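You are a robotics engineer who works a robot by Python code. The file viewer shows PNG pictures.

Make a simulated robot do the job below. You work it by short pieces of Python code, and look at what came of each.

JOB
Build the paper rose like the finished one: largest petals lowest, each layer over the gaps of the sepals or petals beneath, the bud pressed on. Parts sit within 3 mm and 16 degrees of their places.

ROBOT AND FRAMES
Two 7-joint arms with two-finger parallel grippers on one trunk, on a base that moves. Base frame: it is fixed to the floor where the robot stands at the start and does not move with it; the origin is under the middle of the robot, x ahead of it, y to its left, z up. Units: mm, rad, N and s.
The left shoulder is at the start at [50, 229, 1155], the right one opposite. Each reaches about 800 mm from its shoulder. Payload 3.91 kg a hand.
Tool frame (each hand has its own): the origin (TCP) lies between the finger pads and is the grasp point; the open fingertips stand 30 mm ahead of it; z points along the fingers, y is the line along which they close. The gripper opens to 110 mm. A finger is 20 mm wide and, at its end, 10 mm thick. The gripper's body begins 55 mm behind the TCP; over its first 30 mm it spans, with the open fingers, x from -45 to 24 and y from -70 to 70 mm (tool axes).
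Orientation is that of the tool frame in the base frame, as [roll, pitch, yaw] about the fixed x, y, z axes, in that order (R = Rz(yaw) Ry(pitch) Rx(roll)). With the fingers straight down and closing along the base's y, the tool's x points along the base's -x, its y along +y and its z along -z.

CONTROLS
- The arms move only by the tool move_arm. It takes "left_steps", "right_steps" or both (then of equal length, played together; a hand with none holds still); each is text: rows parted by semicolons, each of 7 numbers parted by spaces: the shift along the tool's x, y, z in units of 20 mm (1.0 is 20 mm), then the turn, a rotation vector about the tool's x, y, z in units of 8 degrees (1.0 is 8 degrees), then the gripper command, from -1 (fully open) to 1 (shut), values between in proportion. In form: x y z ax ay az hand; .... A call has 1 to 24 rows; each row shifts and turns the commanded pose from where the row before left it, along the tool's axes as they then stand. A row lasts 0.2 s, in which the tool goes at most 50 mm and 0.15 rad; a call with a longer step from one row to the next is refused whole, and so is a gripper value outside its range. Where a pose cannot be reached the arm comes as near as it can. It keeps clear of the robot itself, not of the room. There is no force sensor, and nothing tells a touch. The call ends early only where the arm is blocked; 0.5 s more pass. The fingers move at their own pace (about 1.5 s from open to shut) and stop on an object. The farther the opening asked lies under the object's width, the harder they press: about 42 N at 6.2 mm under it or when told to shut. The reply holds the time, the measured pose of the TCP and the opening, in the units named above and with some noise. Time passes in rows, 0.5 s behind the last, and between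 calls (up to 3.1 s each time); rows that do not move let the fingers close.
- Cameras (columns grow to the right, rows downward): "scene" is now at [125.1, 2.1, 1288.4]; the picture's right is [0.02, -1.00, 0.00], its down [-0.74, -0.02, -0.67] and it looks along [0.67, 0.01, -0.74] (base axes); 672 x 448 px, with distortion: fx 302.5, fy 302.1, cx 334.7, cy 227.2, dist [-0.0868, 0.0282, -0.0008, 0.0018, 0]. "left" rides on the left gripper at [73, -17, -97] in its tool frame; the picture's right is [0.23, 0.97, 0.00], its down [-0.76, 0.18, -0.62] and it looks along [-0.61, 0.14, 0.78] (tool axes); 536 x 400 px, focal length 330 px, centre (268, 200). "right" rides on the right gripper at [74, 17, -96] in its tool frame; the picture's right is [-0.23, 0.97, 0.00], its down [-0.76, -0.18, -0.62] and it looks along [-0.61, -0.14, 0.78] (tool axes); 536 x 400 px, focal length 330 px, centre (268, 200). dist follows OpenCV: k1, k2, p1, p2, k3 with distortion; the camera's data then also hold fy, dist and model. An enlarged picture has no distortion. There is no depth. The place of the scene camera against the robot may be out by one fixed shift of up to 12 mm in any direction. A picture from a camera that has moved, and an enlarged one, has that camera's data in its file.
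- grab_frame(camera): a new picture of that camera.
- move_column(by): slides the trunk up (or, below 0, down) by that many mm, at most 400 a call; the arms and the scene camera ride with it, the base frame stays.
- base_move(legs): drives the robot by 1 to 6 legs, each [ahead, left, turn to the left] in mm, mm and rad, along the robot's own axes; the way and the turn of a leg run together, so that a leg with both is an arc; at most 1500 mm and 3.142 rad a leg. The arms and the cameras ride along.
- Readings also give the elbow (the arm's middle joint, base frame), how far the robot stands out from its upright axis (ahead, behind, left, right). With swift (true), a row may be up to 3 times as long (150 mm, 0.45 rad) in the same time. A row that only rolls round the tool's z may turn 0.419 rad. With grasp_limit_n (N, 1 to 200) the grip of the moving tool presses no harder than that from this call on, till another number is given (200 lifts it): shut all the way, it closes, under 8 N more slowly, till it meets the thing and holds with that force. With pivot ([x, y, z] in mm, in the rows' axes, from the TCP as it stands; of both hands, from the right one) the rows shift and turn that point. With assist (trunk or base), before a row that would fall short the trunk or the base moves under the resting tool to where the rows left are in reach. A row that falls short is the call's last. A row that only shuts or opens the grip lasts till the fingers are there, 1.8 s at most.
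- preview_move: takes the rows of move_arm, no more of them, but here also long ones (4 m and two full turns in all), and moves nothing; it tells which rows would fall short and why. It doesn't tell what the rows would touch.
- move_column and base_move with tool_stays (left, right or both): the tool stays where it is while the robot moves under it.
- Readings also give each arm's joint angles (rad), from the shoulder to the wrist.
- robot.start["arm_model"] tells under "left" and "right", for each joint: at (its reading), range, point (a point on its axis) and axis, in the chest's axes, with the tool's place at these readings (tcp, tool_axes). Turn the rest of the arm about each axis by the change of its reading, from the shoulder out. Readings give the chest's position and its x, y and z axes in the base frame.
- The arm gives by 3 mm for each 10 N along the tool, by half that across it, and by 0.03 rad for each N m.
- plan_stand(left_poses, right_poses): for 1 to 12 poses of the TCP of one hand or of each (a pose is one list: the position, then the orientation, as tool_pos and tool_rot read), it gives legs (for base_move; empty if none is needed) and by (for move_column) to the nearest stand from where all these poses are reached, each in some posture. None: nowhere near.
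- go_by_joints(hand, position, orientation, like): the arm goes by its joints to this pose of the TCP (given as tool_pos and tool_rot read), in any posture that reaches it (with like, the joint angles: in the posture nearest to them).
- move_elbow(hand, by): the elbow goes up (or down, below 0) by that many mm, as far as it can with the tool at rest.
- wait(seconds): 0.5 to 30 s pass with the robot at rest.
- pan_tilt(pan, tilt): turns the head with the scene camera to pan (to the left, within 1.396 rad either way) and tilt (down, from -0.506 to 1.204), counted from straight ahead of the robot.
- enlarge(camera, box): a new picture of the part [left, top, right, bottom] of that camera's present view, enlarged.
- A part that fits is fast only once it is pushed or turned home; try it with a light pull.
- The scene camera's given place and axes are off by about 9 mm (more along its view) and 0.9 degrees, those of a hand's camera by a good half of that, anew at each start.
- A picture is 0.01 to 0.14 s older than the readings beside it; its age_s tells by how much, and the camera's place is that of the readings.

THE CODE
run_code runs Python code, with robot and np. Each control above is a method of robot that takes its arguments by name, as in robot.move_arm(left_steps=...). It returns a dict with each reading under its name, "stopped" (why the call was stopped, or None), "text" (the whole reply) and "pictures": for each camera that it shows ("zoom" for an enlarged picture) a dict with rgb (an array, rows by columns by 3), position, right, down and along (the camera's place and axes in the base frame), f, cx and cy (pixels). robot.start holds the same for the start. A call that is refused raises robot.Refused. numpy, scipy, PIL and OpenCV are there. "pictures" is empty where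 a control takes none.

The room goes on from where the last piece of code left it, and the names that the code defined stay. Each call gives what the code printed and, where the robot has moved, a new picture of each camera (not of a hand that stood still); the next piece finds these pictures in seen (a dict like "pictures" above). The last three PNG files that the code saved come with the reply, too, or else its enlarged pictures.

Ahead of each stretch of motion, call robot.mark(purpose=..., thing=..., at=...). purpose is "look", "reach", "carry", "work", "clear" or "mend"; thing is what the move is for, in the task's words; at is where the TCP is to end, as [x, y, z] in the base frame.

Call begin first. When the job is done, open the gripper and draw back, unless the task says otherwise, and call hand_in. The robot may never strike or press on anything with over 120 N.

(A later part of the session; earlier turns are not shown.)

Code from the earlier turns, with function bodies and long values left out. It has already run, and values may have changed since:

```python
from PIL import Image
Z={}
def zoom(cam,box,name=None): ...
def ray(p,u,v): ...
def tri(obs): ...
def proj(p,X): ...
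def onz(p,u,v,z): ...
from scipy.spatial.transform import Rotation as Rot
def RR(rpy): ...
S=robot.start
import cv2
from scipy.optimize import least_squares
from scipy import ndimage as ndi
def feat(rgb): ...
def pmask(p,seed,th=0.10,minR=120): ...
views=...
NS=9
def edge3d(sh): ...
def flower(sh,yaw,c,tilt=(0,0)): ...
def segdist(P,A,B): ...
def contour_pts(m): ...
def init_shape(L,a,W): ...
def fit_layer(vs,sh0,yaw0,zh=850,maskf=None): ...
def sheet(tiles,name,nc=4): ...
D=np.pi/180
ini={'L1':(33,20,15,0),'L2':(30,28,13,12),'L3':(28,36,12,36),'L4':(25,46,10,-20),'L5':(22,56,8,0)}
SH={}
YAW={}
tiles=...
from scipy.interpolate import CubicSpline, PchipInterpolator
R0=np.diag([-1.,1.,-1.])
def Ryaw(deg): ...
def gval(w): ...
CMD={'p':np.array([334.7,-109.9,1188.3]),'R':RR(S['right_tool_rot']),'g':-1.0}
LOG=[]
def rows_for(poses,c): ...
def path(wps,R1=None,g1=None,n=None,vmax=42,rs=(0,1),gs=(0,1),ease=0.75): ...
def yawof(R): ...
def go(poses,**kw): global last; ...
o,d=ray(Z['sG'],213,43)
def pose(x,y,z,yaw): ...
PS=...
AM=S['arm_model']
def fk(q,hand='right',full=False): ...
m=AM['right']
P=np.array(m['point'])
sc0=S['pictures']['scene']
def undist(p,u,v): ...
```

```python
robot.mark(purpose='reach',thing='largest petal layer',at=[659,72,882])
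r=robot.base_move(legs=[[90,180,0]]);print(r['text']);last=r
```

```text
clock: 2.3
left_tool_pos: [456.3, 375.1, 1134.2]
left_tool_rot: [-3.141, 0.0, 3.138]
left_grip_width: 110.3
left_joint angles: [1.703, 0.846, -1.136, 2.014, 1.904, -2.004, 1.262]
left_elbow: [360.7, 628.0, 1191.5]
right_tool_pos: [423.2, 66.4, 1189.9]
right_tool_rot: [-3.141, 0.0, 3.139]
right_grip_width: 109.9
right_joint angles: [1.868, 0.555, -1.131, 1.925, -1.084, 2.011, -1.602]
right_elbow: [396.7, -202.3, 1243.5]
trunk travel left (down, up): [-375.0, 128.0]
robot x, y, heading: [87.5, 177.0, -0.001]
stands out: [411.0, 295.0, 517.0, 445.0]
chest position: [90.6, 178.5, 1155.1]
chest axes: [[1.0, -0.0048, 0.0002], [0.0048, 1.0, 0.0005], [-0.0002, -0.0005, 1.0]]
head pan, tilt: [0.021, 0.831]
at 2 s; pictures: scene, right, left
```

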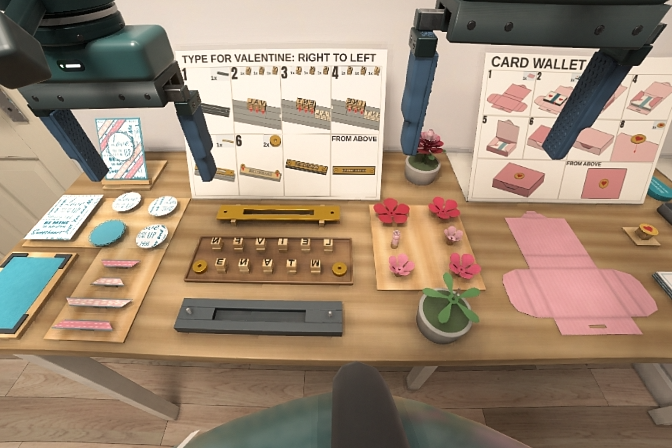

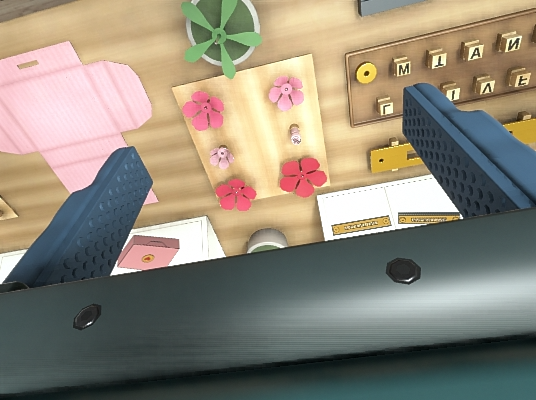

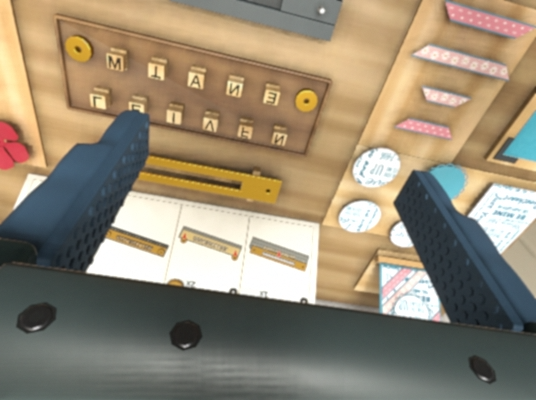

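```python
print({k:{a:b for a,b in p.items() if a!='rgb'} for k,p in seen.items()})
zoom('right',[165,0,285,90],'r2A');zoom('right',[165,75,285,215],'r2B');zoom('right',[250,50,350,205],'r2C')
```

```text
{'scene': {'position': array([ 214.7,  179.3, 1288.4]), 'right': array([ 0.02, -1.  , -0.  ]), 'down': array([-0.74, -0.01, -0.67]), 'along': array([ 0.67,  0.01, -0.74]), 'f': 302.5, 'cx': 334.7, 'cy': 227.2, 'fy': 302.1, 'dist': array([-0.09,  0.03, -0.  ,  0.  ,  0.  ]), 'model': 'radial', 'age_s': 0.025}, 'right': {'position': array([ 349.3,   82.7, 1285.8]), 'right': array([0.23, 0.97, 0.  ]), 'down': array([ 0.76, -0.18,  0.62]), 'along': array([ 0.61, -0.14, -0.78]), 'f': 329.5, 'cx': 268.0, 'cy': 200.0, 'age_s': 0.027}, 'left': {'position': array([ 383.7,  357.8, 1230.4]), 'right': array([-0.22,  0.97, -0.  ]), 'down': array([0.76, 0.18, 0.62]), 'along': array([ 0.61,  0.14, -0.78]), 'f': 329.5, 'cx': 268.0, 'cy': 200.0, 'age_s': 0.038}}
at 2 s; pictures: 037_zoom.png, 038_zoom.png, 039_zoom.png
```

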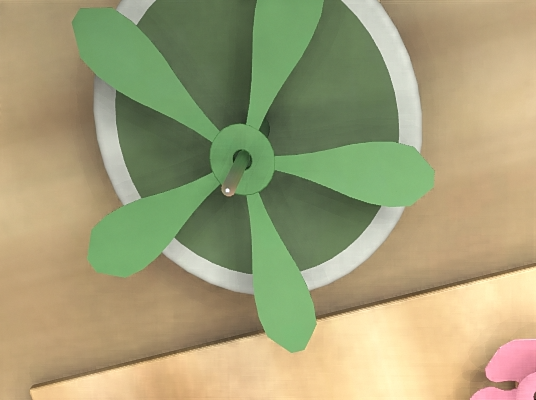

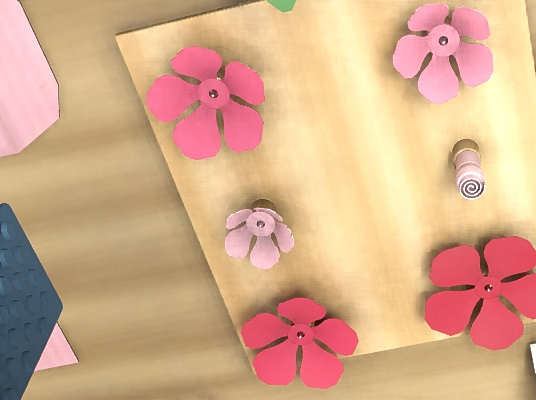

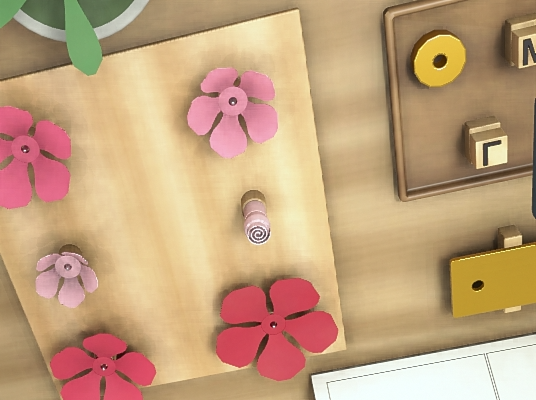

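```python
zoom('scene',[400,265,500,335],'s2A');zoom('scene',[365,192,475,252],'s2B');zoom('scene',[370,235,490,300],'s2C')
```

```text
at 2 s; pictures: 040_zoom.png, 041_zoom.png, 042_zoom.png
```

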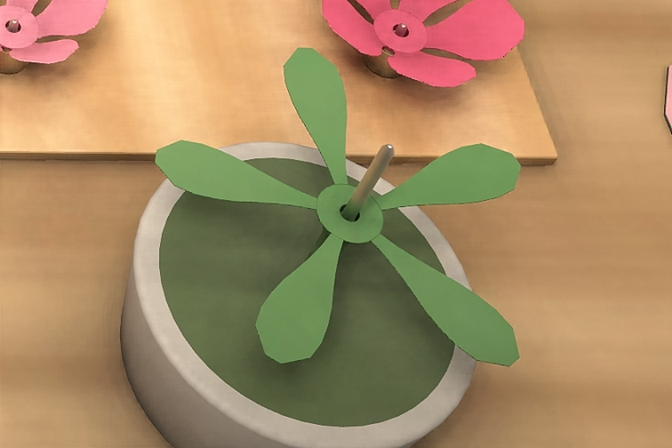

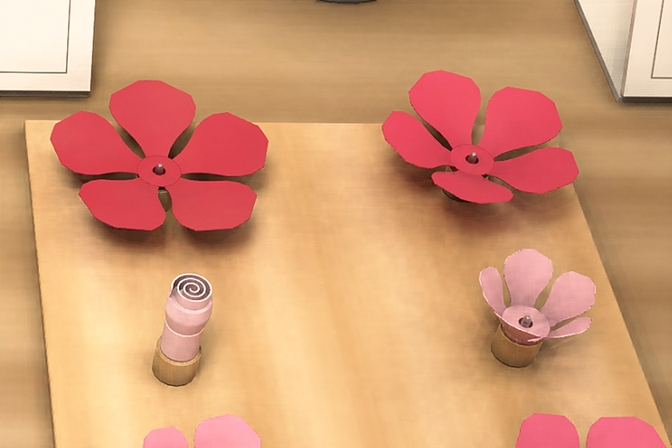

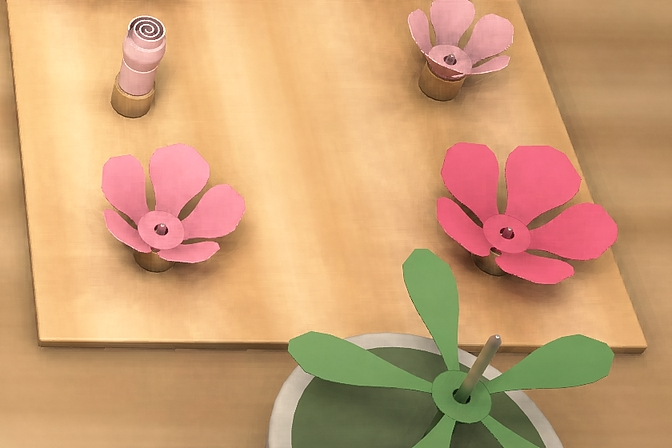

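```python
def camR(p):
    M=np.stack([p['right'],p['down'],p['along']],1);U,_,V=np.linalg.svd(M);return U@V
MR={'right':camR({'right':np.array([-.2272,.9738,0]),'down':np.array([-.7611,-.1776,-.6238]),'along':np.array([-.6075,-.1417,.7816])}),
    'left':camR({'right':np.array([.2272,.9738,0]),'down':np.array([-.7625,.1779,-.622]),'along':np.array([-.6057,.1413,.783])})}
MP={'right':np.array([74.2,16.7,-96.5]),'left':np.array([72.6,-17.2,-96.5])}
def toolpose(p,cam='right'):
    R=camR(p)@MR[cam].T;return p['position']-R@MP[cam],R
CAMOF={'s':'scene','r':'right','l':'left'}
OBS=[];FOBS=[]
def add(n,**k):
    for a,uv in k.items(): OBS.append((n,a,uv))
add('sE',SH=(324,223),PT=(323,125));add('sA',H1=(290,211),BFL=(112,142));add('sB',H2=(323,196),BFR=(501,154));add('sC',H4=(225,337),BT=(240,54));add('sD',H3=(304,344),H5=(291,114))
add('rA',H3=(189,161));add('rB',H5=(194,55),H2=(212,253),BFR=(84,320));add('rC',SH=(273,212));add('rF2',BNL=(441,150));add('rD',H1=(274,266),BT=(328,109))
add('lA',SH=(235,203),PT=(174,240),BNR=(54,249),H3=(180,389));add('lB',H1=(262,288),BT=(247,162),BFL=(387,355));add('lF1',BNL=(513,79))
add('r2A',SH=(242,160),PT=(227,191),BNR=(31,388));add('r2B',H3=(213,93),H4=(443,41),H5=(261,223),H2=(301,335),H1=(488,287),BT=(471,187),BNR=(116,35));add('r2C',BNL=(299,10),BFL=(346,350),H4=(233,101),BT=(259,234),H1=(273,324))
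add('s2A',SH=(350,213),PT=(390,146),BNR=(557,157),H3=(401,31),H4=(13,27));add('s2B',H1=(159,170),H2=(472,158),H5=(526,322),BT=(192,288),BFL=(26,121));add('s2C',BNL=(39,342),BNR=(646,347),H4=(161,230),H3=(507,234),H5=(451,60),BT=(147,29))
# finger corner observations: (picture, picture giving the tool pose, hand, sx, sy, opening, pixel)
FOBS+=[('rF1','rF1','right',1,-1,110,(232,120)),('rF1','rF1','right',-1,-1,110,(345,322)),('rF2','rF1','right',1,1,110,(174,129)),('rF2','rF1','right',-1,1,110,(165,390)),
 ('lF1','lF1','left',1,-1,110,(323,78)),('lF1','lF1','left',-1,-1,110,(320,322)),('lF2','lF1','left',1,1,110,(232,53)),('lF2','lF1','left',-1,1,110,(112,247)),
 ('sI','rF1','right',1,-1,110,(231,370)),('sI','rF1','right',-1,-1,110,(153,276)),('sH','rF1','right',1,1,110,(338,342)),('sK','lF1','left',1,1,110,(386,379)),('sK','lF1','left',-1,1,110,(464,290)),('sJ','lF1','left',1,-1,110,(325,380))]
def skey(n): return (n[0],)+tuple(np.round(Z[n]['position'],1))
CAL={c:np.zeros(6) for c in 'srl'};STN={};LM={}
def corrected(p,cal,st=None):
    R=camR(p);pos=p['position']+R@cal[:3];R=R@Rot.from_rotvec(cal[3:]*D).as_matrix()
    if st is not None: pos=pos+st[:3];R=Rot.from_rotvec(st[3:]*D).as_matrix()@R
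    q=dict(p);q.update(position=pos,right=R[:,0],down=R[:,1],along=R[:,2]);return q
def C(n,st=True): return corrected(Z[n],CAL[n[0]],STN.get(skey(n)) if st else None)
FG=np.array([10.,0.7,30.])
def ba(verbose=True):
    global FG
    sts=sorted({skey(o[0]) for o in OBS}|{skey(o[0]) for o in FOBS});lms=sorted({o[1] for o in OBS})
    for l in lms:
        if l not in LM: LM[l]=tri([(C(n),*uv) for n,a,uv in OBS if a==l])[0]
    x0=np.concatenate([CAL[c] for c in 'srl']+[STN.get(s,np.zeros(6)) for s in sts]+[LM[l] for l in lms]+[FG])
    def un(x):
        cal={c:x[6*i:6*i+6] for i,c in enumerate('srl')};k=18
        st={s:x[k+6*i:k+6*i+6] for i,s in enumerate(sts)};k+=6*len(sts)
        return cal,st,{l:x[k+3*i:k+3*i+3] for i,l in enumerate(lms)},x[-3:]
    keys={n:skey(n) for n in {o[0] for o in OBS}|{o[0] for o in FOBS}|{o[1] for o in FOBS}}
    TP={(o[1],o[2]):toolpose(Z[o[1]],o[2]) for o in FOBS}
    def res(x):
        cal,st,lm,fg=un(x);cams={n:corrected(Z[n],cal[n[0]],st[k]) for n,k in keys.items() if k in st};out=[]
        for n,a,uv in OBS: out.append((proj(cams[n],lm[a])-uv)/1.2)
        for n,tn,h,sx,sy,w,uv in FOBS:
            P,R=TP[(tn,h)];X=P+R@np.array([sx*fg[0],sy*(w/2+fg[1]),fg[2]])
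            cam=corrected(Z[n],cal[n[0]]) if n[0]!='s' else cams[n]
            out.append((proj(cam,X)-uv)/(3 if n[0]!='s' else 7))
        for c in 'srl': out.append(cal[c]/(np.array([7,7,10,.7,.7,.7]) if c=='s' else np.array([4,4,7,.45,.45,.45])))
        for s in sts: out.append(st[s]/np.array([.4,.4,.4,.07,.07,.07]))
        out.append((fg-[10,.7,30])/[1,.7,.5])
        out.append([(lm['PT'][0]-lm['SH'][0])/.3,(lm['PT'][1]-lm['SH'][1])/.3])
        return np.concatenate(out)
    r=least_squares(res,x0,loss='soft_l1',f_scale=1.5,max_nfev=30)
    cal,st,lm,FG=un(r.x);CAL.update(cal);STN.update(st);LM.update(lm);e=res(r.x)
    if verbose:
        print('cost',r.cost,'fg',FG)
        for c in 'srl': print(c,CAL[c])
        for s in sts: print(s[0],np.array(s[1:]),st[s])
        for l in lms: print(l,LM[l])
        for i,o in enumerate(OBS):
            if np.abs(e[2*i:2*i+2]).max()>1.5: print('res',o,e[2*i:2*i+2]*1.2)
        k=2*len(OBS);print('finger res',e[k:k+2*len(FOBS)].reshape(-1,2).round(1).tolist())
ba()
```

```text
cost 26.05915942707282 fg [ 9.76  1.07 30.13]
s [-4.58 -3.77 -5.52 -0.18  0.53  0.01]
r [ 0.55  7.13  7.02  0.41  0.36 -0.25]
l [-7.61 -4.34  4.27  0.04  0.48  0.1 ]
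l [ 293.7  180.9 1230. ] [-0.09  0.47  0.17 -0.25  0.    0.  ]
r [ 260.4  -93.9 1285.7] [-0.08 -0.04  0.1  -0.03  0.    0.  ]
r [ 349.3   82.7 1285.8] [ 0.1   0.28 -0.18  0.06  0.01  0.03]
s [ 125.1    2.1 1288.4] [-0.02 -0.04  0.05 -0.04  0.01 -0.02]
s [ 214.7  179.3 1288.4] [ 0.01  0.06 -0.04  0.04 -0.01  0.02]
BFL [691.72 111.58 842.16]
BFR [697.81 -79.35 837.55]
BNL [481.87 111.56 840.89]
BNR [481.53 -77.89 842.83]
BT [577.26  72.   881.53]
H1 [652.53  69.73 856.74]
H2 [660.57 -38.92 856.13]
H3 [513.58 -38.82 857.07]
H4 [513.62  71.8  856.67]
H5 [585.93 -38.7  857.25]
PT [423.04  16.79 945.44]
SH [423.03  16.68 915.85]
res ('rB', 'BFR', (84, 320)) [-2.13  1.71]
finger res [[0.0, -1.1], [-0.3, 0.9], [-0.3, 0.5], [0.2, -0.2], [0.0, 0.2], [-0.2, 0.2], [-0.7, -0.3], [0.2, -0.4], [0.1, 0.0], [-0.1, -0.2], [-0.6, -0.3], [-0.8, -0.1], [-0.5, -0.2], [-0.2, 0.2]]
at 2 s; pictures: none, as the robot has not moved
```

```python
p_,R_=toolpose(seen['right']);print(p_,Rot.from_matrix(R_@R0.T).as_rotvec()/D)
CMD.update(p=p_,R=R_)
robot.mark(purpose='reach',thing='largest petal layer',at=[653,67,888])
ps=path([[610,67,1010],[653.2,67.4,925]],Ryaw(18),gval(88))
print(robot.preview_move(right_steps=rows_for(ps,CMD))['text'])
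```

```text
[ 423.51   65.68 1189.36] [ 0.01 -0.05 -0.26]
every row is in reach
at 2 s; pictures: scene
```

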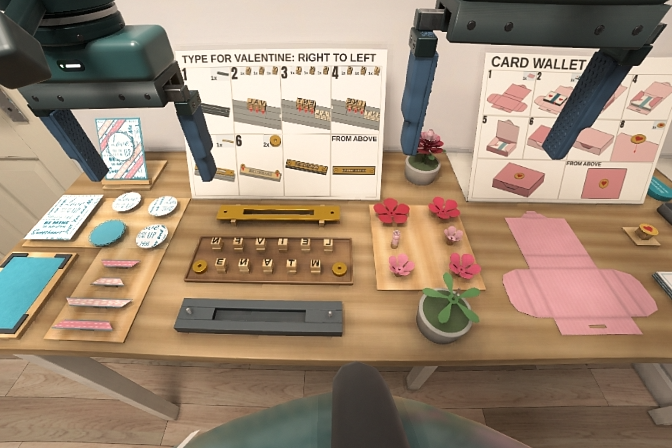

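```python
r=go(ps)
def tp():
    p_,R_=toolpose(last['pictures']['right']);print('tool by cam data',p_,'rot err',Rot.from_matrix(R_@CMD['R'].T).as_rotvec()/D,'q',last['right_joint angles']);return p_,R_
tp()
def box_at(cam,X,half,asp=None):
    p=robot.grab_frame(camera=cam)['pictures'][cam];q=corrected(p,CAL[cam[0]]);uv=proj(q,X)
    if cam=='scene':
        d=np.asarray(X,float)-q['position'];x=np.array([[d@q['right'],d@q['down'],d@q['along']]])
        uv=cv2.projectPoints(x,np.zeros(3),np.zeros(3),np.array([[p['f'],0,p['cx']],[0,p['fy'],p['cy']],[0,0,1]]),p['dist'])[0][0,0]
    H,W=p['rgb'].shape[:2];hh=half*H/W
    u=np.clip(uv[0],half,W-half);v=np.clip(uv[1],hh,H-hh)
    return [int(round(a)) for a in (u-half,v-hh,u+half,v+hh)]
def zat(cam,X,half,name): return zoom(cam,box_at(cam,X,half),name)
zat('right',LM['H1']+[0,0,5],100,'r3A');zat('right',LM['BT'],60,'r3B');zat('scene',LM['H1']+[0,0,20],56,'s3A')
for n in ('r3A','r3B','s3A'): print(n,{l:proj(C(n),LM[l]).round(1) for l in ('H1','BT','BFL','H2')})
```

```text
rows 12 stopped None cmd [653.2  67.4 925. ] meas [651.9, 69.7, 923.8] rot err deg [-0.11 -0.15  0.02] grip 88.1 chest [89.3, 179.1, 1154.4]
Traceback (most recent call last):
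  File "code21", line 4, in <module>
    tp()
    ~~^^
  File "code21", line 3, in tp
    p_,R_=toolpose(last['pictures']['right']);print('tool by cam data',p_,'rot err',Rot.from_matrix(R_@CMD['R'].T).as_rotvec()/D,'q',last['right_joint angles']);return p_,R_
                   ~~~~~~~~~~~~~~~~^^^^^^^^^
KeyError: 'right'
at 5 s; pictures: scene, right
```

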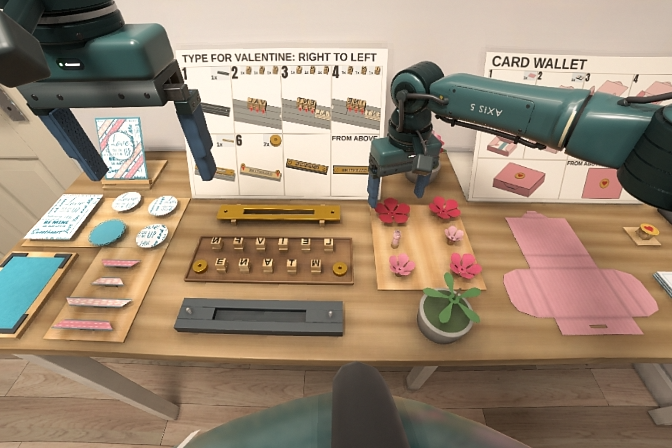

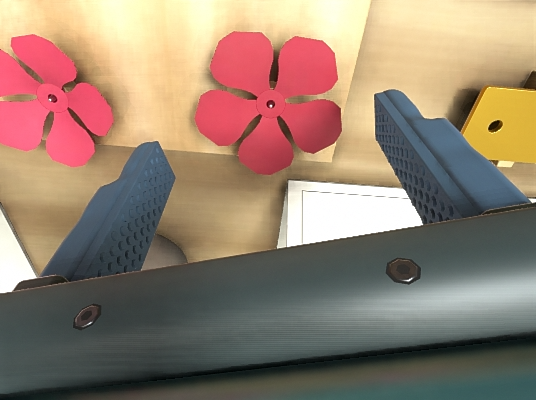

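```python
def tp():
    p_,R_=toolpose(robot.grab_frame(camera='right')['pictures']['right']);print('tool by cam data',p_,'minus cmd',p_-CMD['p'],'rot err',Rot.from_matrix(R_@CMD['R'].T).as_rotvec()/D,'q',last['right_joint angles']);return p_,R_
tp()
def box_at(cam,X,half,asp=None):
    p=robot.grab_frame(camera=cam)['pictures'][cam];q=corrected(p,CAL[cam[0]]);uv=proj(q,X)
    if cam=='scene':
        d=np.asarray(X,float)-q['position'];x=np.array([[d@q['right'],d@q['down'],d@q['along']]])
        uv=cv2.projectPoints(x,np.zeros(3),np.zeros(3),np.array([[p['f'],0,p['cx']],[0,p['fy'],p['cy']],[0,0,1]]),p['dist'])[0][0,0]
    H,W=p['rgb'].shape[:2];hh=half*H/W
    u=np.clip(uv[0],half,W-half);v=np.clip(uv[1],hh,H-hh)
    return [int(round(a)) for a in (u-half,v-hh,u+half,v+hh)]
def zat(cam,X,half,name): return zoom(cam,box_at(cam,X,half),name)
zoom('right',[180,20,400,185],'r3A');zoom('right',[0,30,200,185],'r3B');zat('scene',LM['H1']+[0,0,20],50,'s3A')
for n in ('r3A','r3B','s3A'): print(n,{l:proj(C(n),LM[l]).round(1) for l in ('H1','BT','BFL','H2')})
```

```text
tool by cam data [650.91  69.69 924.65] minus cmd [-2.29  2.29 -0.35] rot err [-0.12 -0.12  0.19] q [1.562, 0.346, -1.695, 1.187, -1.534, 1.45, -2.621]
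r3A {'H1': array([211.2, 211.7]), 'BT': array([ 281.2, -260.8]), 'BFL': array([357.3, 347.6]), 'H2': array([-302.9,  199.9])}
r3B {'H1': array([687.9, 199.5]), 'BT': array([ 762.4, -303.5]), 'BFL': array([843.4, 344.1]), 'H2': array([140.5, 186.9])}
s3A {'H1': array([324.1, 273.2]), 'BT': array([360.8, 403.2]), 'BFL': array([176.3, 218.4]), 'H2': array([668.5, 260.7])}
at 5 s; pictures: 048_zoom.png, 049_zoom.png, 051_zoom.png
```

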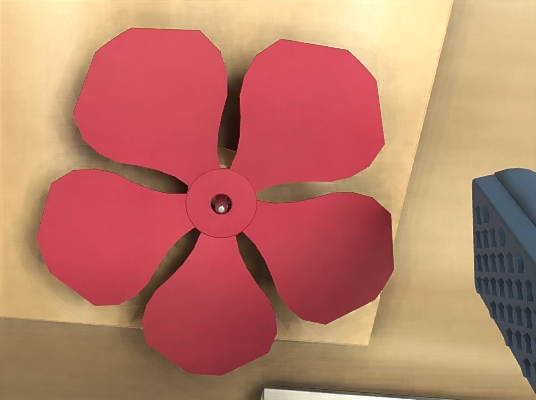

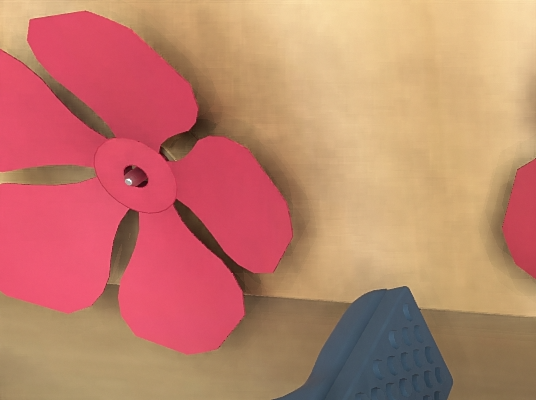

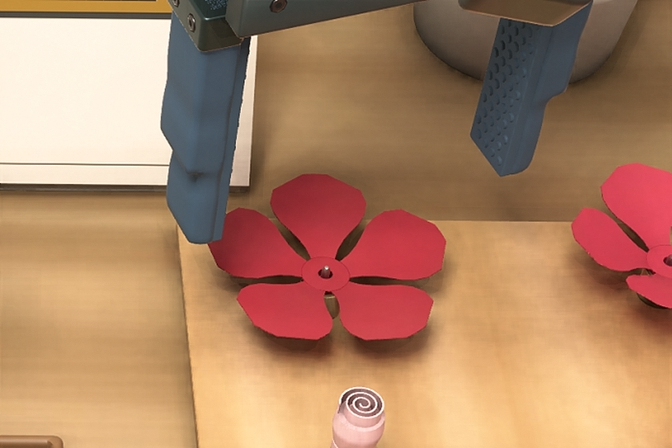

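```python
zoom('right',[115,125,205,192],'r3F1');zoom('right',[345,80,435,170],'r3F2');zoom('right',[226,70,316,137],'r3H')
```

```text
at 5 s; pictures: 052_zoom.png, 053_zoom.png, 054_zoom.png
```

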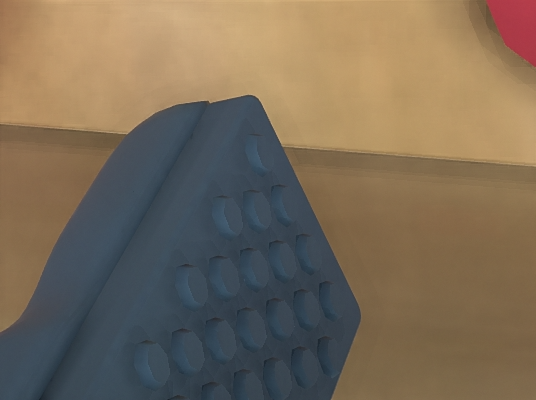

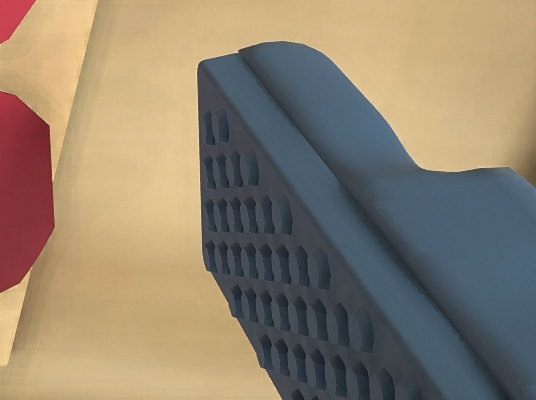

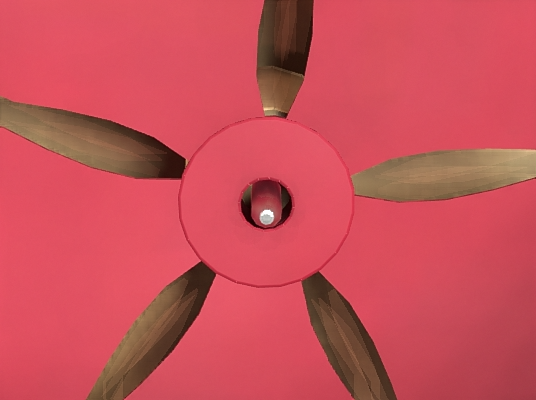

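```python
add('r3A',H1=(221,204),BFL=(368,345));add('r3B',H2=(135,176.5));add('r3H',H1=(266.5,202.5));add('s3A',H1=(325,273.5),BT=(362,403))
FOBS+=[('r3F1','r3F1','right',1,-1,88,(256,94)),('r3F1','r3F1','right',-1,-1,88,(363,317)),('r3F2','r3F1','right',1,1,88,(197,61)),('r3F2','r3F1','right',-1,1,88,(204,268)),
 ('s3A','r3F1','right',1,-1,88,(501,177)),('s3A','r3F1','right',-1,-1,88,(470,141))]
OBS[:]=[o for o in OBS if o[1]!='BFR']
ba()
def toolest(n):
    # tool pose from the adjusted camera
    P,R=toolpose(Z[n]);st=STN.get(skey(n),np.zeros(6));Rs=Rot.from_rotvec(st[3:]*D).as_matrix()
    return Z[n]['position']+st[:3]+Rs@(P-Z[n]['position']),Rs@R
P,R=toolest('r3H');print('tool',P,'H1 in tool',R.T@(LM['H1']-P))
```

```text
cost 23.578729793046016 fg [ 9.83  1.07 30.  ]
s [-3.96 -3.05 -5.51 -0.03  0.43  0.03]
r [-0.21  7.36  6.87  0.5   0.59 -0.19]
l [-6.92 -4.25  3.92  0.03  0.24 -0.01]
l [ 293.7  180.9 1230. ] [-0.19 -0.02  0.28  0.01  0.    0.01]
r [ 260.4  -93.9 1285.7] [ 0.15  0.01  0.01  0.01 -0.02  0.06]
r [ 349.3   82.7 1285.8] [-0.04  0.17 -0.1   0.02  0.03 -0.01]
r [ 575.    62.6 1021. ] [ 0.17 -0.55 -0.   -0.04 -0.01 -0.  ]
s [ 125.1    2.1 1288.4] [ 0.03  0.05  0.05 -0.01 -0.    0.03]
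s [ 214.7  179.3 1288.4] [-0.    0.   -0.03  0.01 -0.   -0.03]
s [ 215.1  180.2 1287.5] [-0.02 -0.04 -0.01 -0.01  0.01 -0.01]
BFL [687.74 112.22 847.09]
BNL [480.05 112.18 845.01]
BNR [479.96 -75.87 846.34]
BT [574.69  72.81 885.27]
H1 [648.79  70.75 861.36]
H2 [656.6  -37.02 860.81]
H3 [511.83 -37.26 860.38]
H4 [511.87  72.56 860.07]
H5 [583.39 -36.99 861.02]
PT [422.2   17.55 947.29]
SH [422.16  17.54 918.02]
finger res [[0.3, -0.9], [0.0, 1.7], [0.0, 0.7], [0.4, 0.4], [0.3, -0.1], [0.2, 0.1], [-0.7, -0.2], [-0.0, 0.1], [0.8, -0.3], [0.4, -0.6], [-0.3, -0.5], [0.1, 0.2], [0.5, 0.0], [0.3, 0.4], [-0.3, -0.6], [-0.4, -0.5], [0.5, 0.7], [-0.2, -2.4], [-0.5, 0.3], [-0.5, -0.6]]
tool [651.1   69.07 924.65] H1 in tool [ 1.75  2.54 63.28]
at 5 s; pictures: none, as the robot has not moved
```

```python
def prep(n,c,rmax,excl=None,th=0.10,minR=110,step=3):
    p=C(n) if isinstance(n,str) else n;uv=proj(p,c);sc=p['f']/((c-p['position'])@p['along'])
    g,f=feat(p['rgb']);m=(g<th)&(f[...,0]>minR)&(f[...,0]-f[...,1]>18)&(f[...,0]-f[...,1]>0.13*f[...,0])
    m=ndi.binary_opening(m,iterations=1);lab,k=ndi.label(m);u,v=np.clip(uv,30,None).astype(int);r_=int(7*sc)
    w=lab[max(v-r_,0):v+r_,max(u-r_,0):u+r_];w=w[w>0];m=lab==np.bincount(w).argmax()
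    P=contour_pts(m);H,W=m.shape
    ok=(np.linalg.norm(P-uv,axis=1)>10*sc)&(P[:,0]>1)&(P[:,1]>1)&(P[:,0]<W-2)&(P[:,1]<H-2)
    blue=ndi.binary_dilation((f[...,2]>f[...,0]+5),iterations=5);ok&=~blue[P[:,1].astype(int),P[:,0].astype(int)]
    P=P[ok]
    # shift to the subpixel edge
    sd=ndi.gaussian_filter(m.astype(float),1.5);gy,gx=np.gradient(sd);G=np.stack([gx,gy],-1)[P[:,1].astype(int),P[:,0].astype(int)]
    P=P-0.5*G/(np.linalg.norm(G,axis=1,keepdims=True)+1e-9)
    return p,sc,P[::step],ndi.distance_transform_edt(~(m|blue))
def fit_shape(L,ns,c):
    data=[prep(n,c,0) for n in ns];sh0=SH[L]
    def res(x):
        sh=x[1:1+3*NS].reshape(3,NS);off=x[1+3*NS:].reshape(-1,2);out=[]
        for (p,sc,P,dt),o in zip(data,off):
            F=proj(p,flower(sh,x[0],c))+o
            out+=[segdist(P,F[:,:-1].reshape(-1,2),F[:,1:].reshape(-1,2))/sc,o*.3]
        d=sh-sh0
        return np.concatenate(out+[.5*np.diff(d[0],2),.5*np.diff(d[2],2),.3*np.diff(d[1],2),.1*d.ravel()])
    r=least_squares(res,np.r_[YAW[L],sh0.ravel(),np.zeros(2*len(ns))],loss='cauchy',f_scale=.3,max_nfev=30);x=r.x
    return x[1:1+3*NS].reshape(3,NS),x[0],x[1+3*NS:]
def fit_pose(L,ns,c,yaw,hubs=(),tilt=False,name=None,zprior=None,**kw):
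    data=[prep(n,c,0,**kw) for n in ns]
    def res(x):
        out=[]
        for p,sc,P,dt in data:
            F=proj(p,flower(SH[L],x[3],x[:3],x[4:6]));out.append(segdist(P,F[:,:-1].reshape(-1,2),F[:,1:].reshape(-1,2))/sc)
        for n,uv in hubs:
            p=C(n) if isinstance(n,str) else n;out.append((proj(p,x[:3])-uv)*((x[:3]-p['position'])@p['along'])/p['f']*3)
        out.append(x[4:6]*(1 if tilt else 1e3))
        return np.concatenate(out)
    x=np.r_[c,yaw,0,0]
    for ls,fs in(('soft_l1',1.),('cauchy',.25)): x=least_squares(res,x,loss=ls,f_scale=fs,max_nfev=40,x_scale=[1,1,1,.03,.03,.03]).x
    if name:
        ims=[]
        for p,sc,P,dt in data:
            im=p['rgb'].copy();F=proj(p,flower(SH[L],x[3],x[:3],x[4:6]))
            cv2.polylines(im,[(f*16).astype(np.int32) for f in F],False,(0,255,255),1,cv2.LINE_AA,4)
            cv2.drawMarker(im,tuple(proj(p,x[:3]).round().astype(int).tolist()),(0,255,0),cv2.MARKER_CROSS,9)
            ims.append(np.pad(im,((0,448-im.shape[0]),(0,0),(0,0))))
        Image.fromarray(np.hstack(ims)).save(name)
    return x[:3],x[3],x[4:6],float(np.median(np.abs(res(x))))
far={'L1':['sA','rD','s2B','r2C'],'L2':['sB','rB','s2B','r2B'],'L3':['sD','rA','s2C','r2B'],'L4':['sC','s2C','r2B','r2C'],'L5':['sD','rB','s2B','r2B']}
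for L in far:
    SH[L],YAW[L],off=fit_shape(L,far[L],LM['H'+L[1]]);print(L,YAW[L]/D,off);print(SH[L])
c,y,t,e=fit_pose('L1',['r3A'],LM['H1'],YAW['L1'],name='fit.png');print(c,y/D,t,e)
c,y,t,e=fit_pose('L2',['r3B'],LM['H2'],YAW['L2']);print(c,y/D,t,e)
```

```text
L1 0.1360532202217174 [-0.   -5.95  0.86  2.86  0.13 -3.45  0.17  1.38]
[[ 6.81 10.8  14.84 18.77 22.49 26.56 31.23 34.   38.09]
 [ 3.9   5.65  8.61 12.49 14.54 15.33 14.06 10.    3.58]
 [-1.79 -0.59  0.68  1.98  2.88  3.59  4.23  4.55  4.98]]
L2 17.10251689142962 [-0.02 -2.44  0.13  1.17  0.04 -1.25 -0.21  0.45]
[[ 6.64 10.   13.34 16.61 19.79 23.43 27.42 29.88 33.24]
 [ 4.07  5.32  7.85 11.16 13.04 13.56 12.35  8.62  3.29]
 [-0.77  1.2   3.37  5.54  7.1   8.45  9.54 10.1  10.86]]
L3 34.1223282370091 [-0.17  0.01 -0.44  0.41 -0.78 -0.66 -0.2   0.28]
[[ 6.48  9.28 11.98 14.46 17.1  20.07 23.43 25.34 28.29]
 [ 4.16  4.94  7.03  9.75 11.25 11.68 10.56  7.64  2.76]
 [-0.36  2.43  5.24  7.97  9.93 11.69 13.16 13.77 14.78]]
L4 -20.86736092796854 [ 0.14  0.33 -0.05 -0.55 -0.53 -0.26 -0.29 -0.34]
[[ 6.28  8.35 10.31 12.24 14.36 16.85 19.43 21.22 23.31]
 [ 3.49  4.29  5.83  8.08  9.57  9.79  8.78  5.91  2.21]
 [-0.89  2.2   5.31  8.3  10.76 12.72 14.27 15.09 16.06]]
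L5 -3.766210915729868 [ 0.31 -0.01 -1.27  0.38 -0.85 -0.04 -0.25  0.54]
[[ 6.44  8.3   9.38 10.39 11.58 13.41 15.28 16.6  18.14]
 [ 3.56  4.37  5.39  6.67  7.61  7.8   6.95  4.74  1.7 ]
 [ 0.72  2.78  5.07  7.28  9.2  11.11 12.64 13.54 14.41]]
[649.5   70.72 861.52] 0.17851403348351494 [-0. -0.] 0.09652009762747696
[656.82 -37.35 860.81] 17.026893321009805 [-0. -0.] 0.09966624364798148
at 5 s; pictures: fit.png
```

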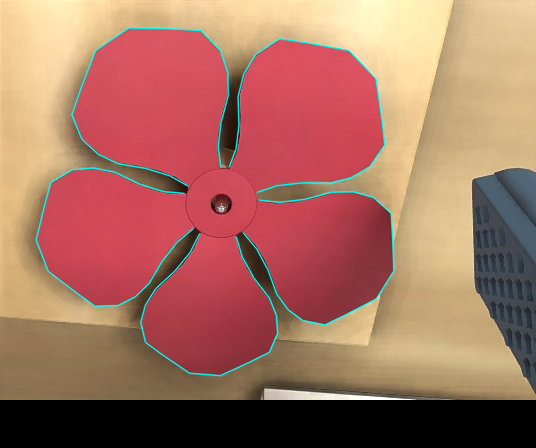

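```python
def sync(n):
    P,R=toolest(n);CMD['p'],CMD['R']=P,R
def hold(g,n=1): return [(CMD['p'].copy(),CMD['R'].copy(),g)]*n
sync('r3H')
robot.mark(purpose='reach',thing='largest petal layer',at=[649.5,68.5,891])
r=go(path([[649.5,68.5,891]],Ryaw(18),gval(82),n=4))
tp()
zoom('right',[150,50,390,230],'r4A');zat('scene',LM['H1']+[0,0,10],45,'s4A')
```

```text
rows 4 stopped None cmd [649.5  68.5 891. ] meas [651.5, 67.3, 891.3] rot err deg [0.34 0.35 0.2 ] grip 82.1 chest [89.3, 179.1, 1154.4]
tool by cam data [650.9   68.58 890.49] minus cmd [ 1.4   0.08 -0.51] rot err [0.38 0.43 0.07] q [1.504, 0.337, -1.709, 1.159, -1.553, 1.398, -2.639]
at 7 s; pictures: scene, right, 057_zoom.png, 059_zoom.png
```

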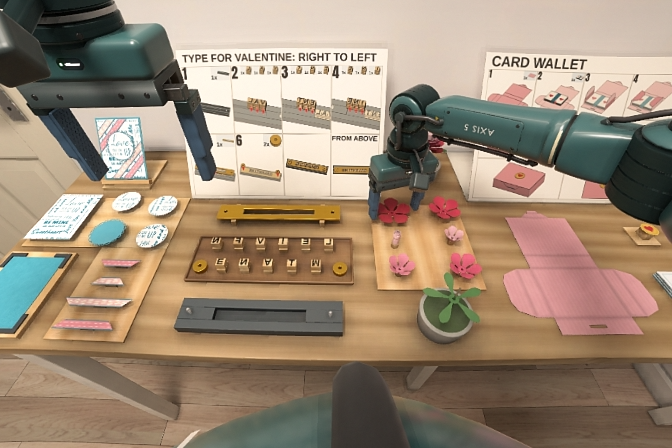

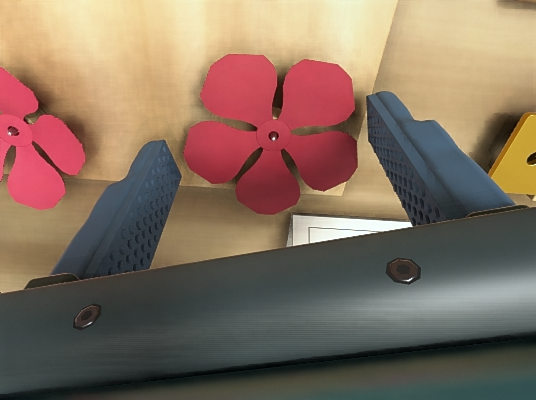

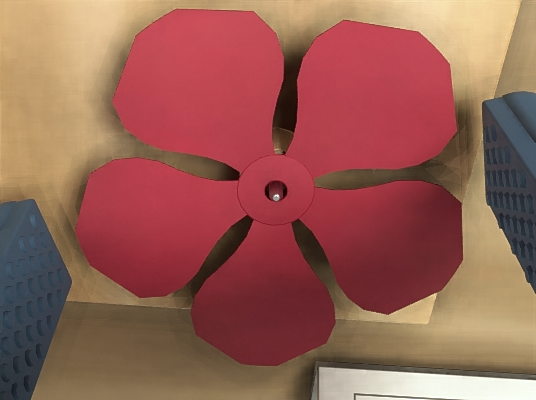

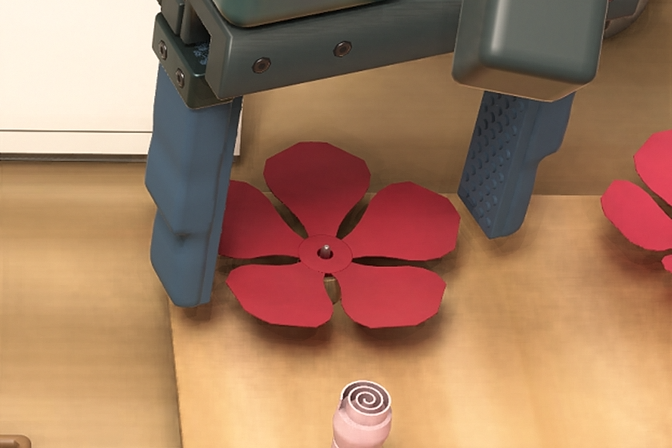

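```python
add('r4A',H1=(276,190.3),BFL=(428,323));add('s4A',H1=(325.5,253),BT=(366,397.5))
FOBS[:]=[o for o in FOBS if o[6]!=(204,268)]
FOBS+=[('s4A','r4A','right',1,-1,82,(490,240)),('s4A','r4A','right',-1,-1,82,(457,196))]
ba()
P,R=toolest('r4A');print('tool',P,'H1 in tool',R.T@(LM['H1']-P))
c,y,t,e=fit_pose('L1',['r4A'],LM['H1'],YAW['L1'],minR=70);print(c,y/D,t,e,R.T@(c-P))
```

```text
cost 23.027002131880362 fg [ 9.79  1.06 29.99]
s [-3.77 -3.3  -5.54 -0.09  0.38  0.05]
r [-0.36  7.57  6.95  0.56  0.64 -0.16]
l [-7.07 -4.17  3.98  0.06  0.3   0.01]
l [ 293.7  180.9 1230. ] [-0.21  0.    0.31  0.02  0.    0.01]
r [ 260.4  -93.9 1285.7] [ 0.16 -0.03 -0.01 -0.   -0.02  0.06]
r [ 349.3   82.7 1285.8] [-0.02  0.16 -0.11  0.01  0.03 -0.01]
r [ 575.    62.6 1021. ] [ 0.03 -0.28 -0.15 -0.03  0.01  0.  ]
r [575.9  60.8 987.5] [ 0.16 -0.21  0.16 -0.01 -0.02 -0.01]
s [ 125.1    2.1 1288.4] [ 0.05  0.04  0.06 -0.01 -0.    0.03]
s [ 214.7  179.3 1288.4] [ 0.    0.02 -0.02  0.02 -0.01 -0.03]
s [ 215.   180.1 1287.5] [-0.04 -0.01 -0.02  0.    0.01  0.  ]
s [ 215.1  180.2 1287.5] [-0.01 -0.03  0.   -0.01  0.   -0.01]
BFL [687.6  112.57 846.66]
BNL [479.83 112.48 844.94]
BNR [479.81 -75.55 846.08]
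BT [574.65  73.12 884.94]
H1 [648.72  71.1  860.96]
H2 [656.49 -36.72 860.4 ]
H3 [511.73 -36.99 860.04]
H4 [511.75  72.85 859.8 ]
H5 [583.33 -36.71 860.59]
PT [422.12  17.73 947.13]
SH [422.07  17.75 917.83]
finger res [[0.3, -0.9], [-0.1, 1.5], [0.0, 0.5], [0.4, -0.1], [0.4, 0.0], [0.1, 0.0], [-0.8, -0.1], [0.0, -0.0], [0.9, -0.4], [0.6, -0.6], [-0.3, -0.5], [0.3, 0.2], [0.7, 0.1], [0.4, 0.4], [-0.3, -0.6], [-0.4, -0.7], [0.6, 0.5], [-0.3, 0.1], [-0.3, -0.7], [-0.4, 0.3], [-0.4, -0.1]]
tool [651.1   68.35 890.67] H1 in tool [ 1.26  3.1  29.75]
[649.76  71.25 860.82] 0.10528137199688249 [-0.  0.] 0.08117792226124489 [ 0.22  2.93 29.87]
at 7 s; pictures: none, as the robot has not moved
```

```python
r=go(hold(gval(60)),grasp_limit_n=5)
print(r['text'][:200])
tp()
zoom('right',[150,50,390,230],'r5A');zat('scene',LM['H1']+[0,0,10],45,'s5A')
```

```text
rows 1 stopped None cmd [649.5  68.5 891. ] meas [651.6, 67.2, 891.6] rot err deg [ 0.36  0.3  -0.26] grip 68.7 chest [89.3, 179.0, 1154.4]
clock: 8.4
left_tool_pos: [458.0, 374.5, 1134.2]
left_tool_rot: [-3.141, 0.0, 3.138]
left_grip_width: 110.3
left_joint angles: [1.705, 0.846, -1.136, 2.012, 1.906, -2.005, 1.262]
left_elbow: [360.7, 6
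tool by cam data [651.1   68.7  890.13] minus cmd [ 1.6   0.2  -0.87] rot err [ 0.37  0.39 -0.21] q [1.504, 0.339, -1.709, 1.159, -1.555, 1.4, -2.634]
at 8 s; pictures: scene, right, 063_zoom.png, 065_zoom.png
```

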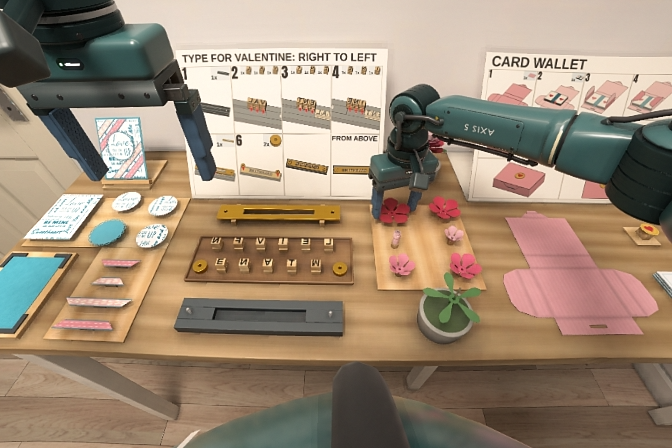

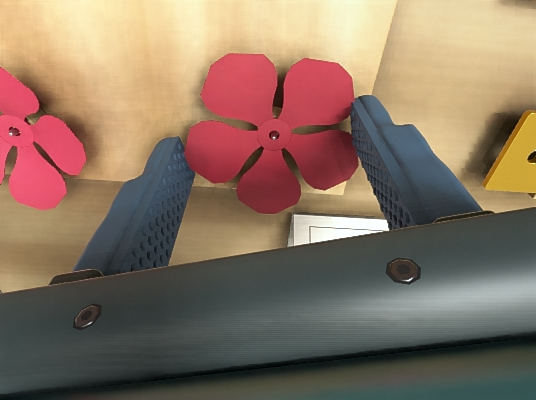

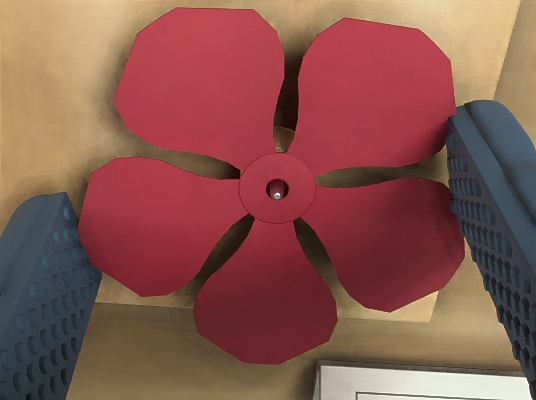

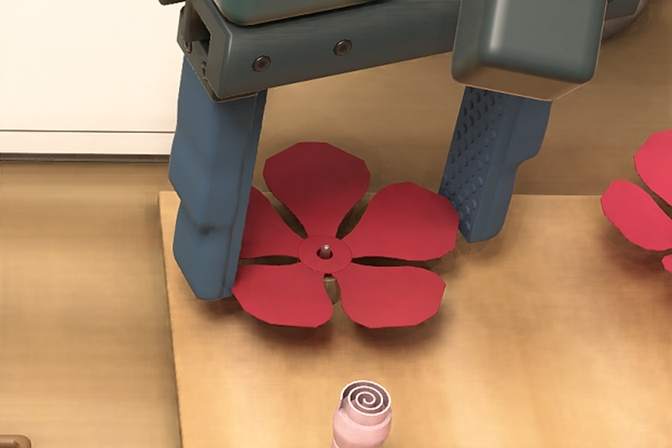

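```python
def edge_search(p,X3,T3,rng,skip=None,sig=1.0,minmag=4):
    f=cv2.GaussianBlur(p['rgb'].astype(np.float32),(0,0),sig)
    U=proj(p,X3);T=proj(p,X3+0.1*T3)-U;T/=np.linalg.norm(T,axis=1,keepdims=True)+1e-9;N=np.stack([-T[:,1],T[:,0]],1)
    s=np.arange(-rng-1,rng+1.01,.5);Q=U[:,None]+s[None,:,None]*N[:,None];H,W=f.shape[:2]
    V=np.stack([ndi.map_coordinates(f[...,k],[Q[...,1],Q[...,0]],order=1,mode='nearest') for k in range(3)],-1)
    G=np.linalg.norm(V[:,4:]-V[:,:-4],axis=-1)/2;ss=s[2:-2]
    k=(G*np.exp(-(ss/rng)**2*.5)).argmax(1);ok=(G[np.arange(len(k)),k]>minmag)&(k>0)&(k<len(ss)-1)&(U[:,0]>rng)&(U[:,1]>rng)&(U[:,0]<W-rng)&(U[:,1]<H-rng)
    k=np.clip(k,1,len(ss)-2);i=np.arange(len(k));a,b,c=G[i,k-1],G[i,k],G[i,k+1];d=ss[k]+.5*np.clip(.5*(a-c)/(a-2*b+c-1e-9),-1,1)
    if skip is not None: ok&=~skip[np.clip(U[:,1].astype(int),0,H-1),np.clip(U[:,0].astype(int),0,W-1)]
    return U+d[:,None]*N,N,ok
def poly_samples(F,m=3):
    A=F[:,:-1].reshape(-1,3);B=F[:,1:].reshape(-1,3);t=(np.arange(m)+.5)/m
    X=(A[:,None]+t[None,:,None]*(B-A)[:,None]).reshape(-1,3);T=np.repeat(B-A,m,0)
    return X,T/np.linalg.norm(T,axis=1,keepdims=True)
def circ(c,r,n=72):
    a=np.arange(n)*2*np.pi/n;return np.asarray(c)+r*np.stack([np.cos(a),np.sin(a),0*a],1),np.stack([-np.sin(a),np.cos(a),0*a],1)
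tips={}
for k,ob in {0:[('r2A',298,352),('s2A',305,48),('sE',329,55)],1:[('r2A',434,182),('s2A',156,156)],4:[('r2A',94,266),('s2A',516,166)],3:[('r2A',77,16),('s2A',514,360)]}.items():
    x,e=tri([(C(n),u,v) for n,u,v in ob]);d=x-LM['SH'];print(k,x,e,np.hypot(*d[:2]),np.degrees(np.arctan2(d[1],d[0]))-72*k)
sv=['sE','rC','lA','r2A','s2A']
sh0=np.array([6.5+38*np.linspace(0,1,NS),[1.6,2.1,3.3,5,6.3,6.9,6.7,5.2,1.9],np.linspace(-1,-3,NS)])
x=np.r_[0.,sh0.ravel(),LM['SH'][:2],LM['SH'][2]-30,36.,7.3]
def stem_model(x):
    X,T=poly_samples(flower(x[1:28].reshape(3,NS),x[0],LM['SH']));X2,T2=circ(x[28:31],x[31]);X3,T3=circ(LM['SH'],x[32],24)
    return np.vstack([X,X2,X3]),np.vstack([T,T2,T3])
# first guess of the soil circle
a=tri([(C('r2A'),257,134),(C('s2A'),310,291)]);print('soil centre',a, np.linalg.norm(onz(C('r2A'),116,110,a[0][2])-a[0]))
```

```text
0 [466.1  17.8 919. ] [0.1, 0.2, 0.1] 44.03408528008015 0.07008182735170809
1 [436.3  59.2 918.1] [0.2, 0.2] 43.82956547220048 -0.9509836862952312
4 [436.5 -25.  915.4] [0.4, 0.4] 45.117339190035295 -359.34176139362484
3 [386.7  -7.8 919.6] [0.1, 0.1] 43.62746255700925 -360.1580180963864
soil centre (array([423.7,  15.7, 877.4]), [0.7, 0.7]) 34.383968315398896
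at 8 s; pictures: none, as the robot has not moved
```

```python
x[19:28]=np.linspace(-.5,.5,NS);x[1:10]=6.5+37.5*np.linspace(0,1,NS);x[28:32]=[422.5,17.5,879,34.5];x0=x.copy()
def inside(p,U,F,marg=3):
    H,W=p['rgb'].shape[:2];m=np.zeros((H,W),np.uint8)
    for f in proj(p,F): cv2.fillPoly(m,[f.round().astype(np.int32)],1)
    m=ndi.binary_dilation(m,iterations=marg) if marg else m>0
    return m[np.clip(U[:,1].astype(int),0,H-1),np.clip(U[:,0].astype(int),0,W-1)]
def bluemask(p):
    f=cv2.GaussianBlur(p['rgb'].astype(np.float32),(0,0),1.5);return ndi.binary_dilation(ndi.binary_opening((f[...,2]>f[...,0]+12)&(f[...,2]>f[...,1]+3),iterations=2),iterations=6)
for it,rng in enumerate((9,6,4,3,3)):
    X,T=stem_model(x);M=[]
    for n in sv:
        p=C(n);Q,N,ok=edge_search(p,X,T,rng,bluemask(p));ns=len(X)-96
        ok[ns:ns+72]&=~inside(p,proj(p,X[ns:ns+72]),flower(x[1:28].reshape(3,NS),x[0],LM['SH']),5);M.append((p,Q,N,ok))
    def res(y):
        X,_=stem_model(y);d=(y-x0)[1:28].reshape(3,NS)
        return np.concatenate([((proj(p,X)-Q)*N).sum(1)[ok] for p,Q,N,ok in M]+[np.diff(d[0],2),3*np.diff(d[2],2),np.diff(d[1],2),.2*d.ravel()])
    x=least_squares(res,x,loss='cauchy',f_scale=1.,max_nfev=15).x
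STEM=x.copy();SH['S']=x[1:28].reshape(3,NS);YAW['S']=x[0];print(x[0]/D,SH['S'],x[28:],np.median(np.abs(res(x))))
ims=[]
for p,Q,N,ok in M:
    im=p['rgb'].copy()
    for u in proj(p,stem_model(x)[0]): cv2.circle(im,tuple((u*16).astype(int).tolist()),10,(255,0,0),-1,cv2.LINE_AA,4)
    ims.append(np.pad(im,((0,448-im.shape[0]),(0,672-im.shape[1]),(0,0))))
sheet(ims,'fit.png',3)
P,R=toolest('r5A');c,y,t,e=fit_pose('L1',['r5A'],LM['H1'],YAW['L1'],minR=60);print(c,y/D,e,R.T@(c-P),'hub',R.T@(onz(C('r5A'),277,189,LM['H1'][2])-P))
```

```text
0.04858372544126042 [[ 7.22 11.74 16.27 20.77 25.11 29.45 34.07 38.89 43.95]
 [ 1.47  2.08  3.09  4.35  5.67  6.55  6.94  6.31  1.74]
 [ 0.06  0.19  0.29  0.41  0.54  0.69  0.82  0.94  1.15]] [422.13  17.7  882.49  34.87   7.41] 0.35909024686519153
[649.56  71.86 860.01] 0.18069108546698415 0.07916838011311311 [ 0.37  3.22 30.16] hub [ 1.7   3.5  29.22]
at 8 s; pictures: none, as the robot has not moved
```

```python
def hub_in_tool(n,uv,zt):
    p=C(n,False);P,R=toolpose(Z[n]);o,d=ray(p,*uv);o=R.T@(o-P);d=R.T@d;return o+d*(zt-o[2])/d[2]
HT=hub_in_tool('r5A',(277,189),29.75);print(HT)
sync('r5A');p0=CMD['p'].copy()
Rp=Ryaw(-18.4);tgt=np.r_[LM['PT'][:2],961.]-Rp@HT;print(tgt)
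robot.mark(purpose='carry',thing='largest petal layer',at=[float(tgt[0]),float(tgt[1]),953.])
ps=path([p0+[0,0,12],p0+[0,0,28],[620,62,968],[520,40,1005],tgt],Rp,rs=(.12,.95),vmax=36)
ps=[(p0+[0,0,3],CMD['R'],CMD['g'])]+[a for a in ps if a[0][2]>p0[2]+5]
print(np.array([a[0] for a in ps]))
r=go(ps);tp()
zoom('right',[150,20,400,215],'r6A');zat('scene',LM['PT']+[0,0,-5],62,'s6A')
```

```text
[ 1.43  3.46 29.75]
[422.39  14.   990.75]
[[ 651.1    68.7   893.13]
 [ 651.1    68.7   899.11]
 [ 651.1    68.7   914.55]
 [ 647.     67.82  934.68]
 [ 631.1    64.4   957.7 ]
 [ 610.29   59.91  974.87]
 [ 582.51   54.    989.79]
 [ 550.13   46.95 1000.98]
 [ 518.85   39.72 1005.  ]
 [ 490.93   32.75 1004.3 ]
 [ 466.21   26.23 1001.89]
 [ 445.95   20.67  998.02]
 [ 431.13   16.5   993.84]
 [ 422.39   14.    990.75]]
rows 14 stopped None cmd [422.39  14.   990.75] meas [423.0, 13.4, 990.6] rot err deg [ 0.01 -0.43  0.03] grip 68.8 chest [89.2, 178.3, 1157.6]
tool by cam data [422.98  15.62 992.38] minus cmd [0.59 1.62 1.63] rot err [-0.08 -0.38  0.02] q [1.747, 0.874, -1.669, 2.278, -1.468, 1.525, -1.429]
at 12 s; pictures: scene, right, 069_zoom.png, 071_zoom.png
```

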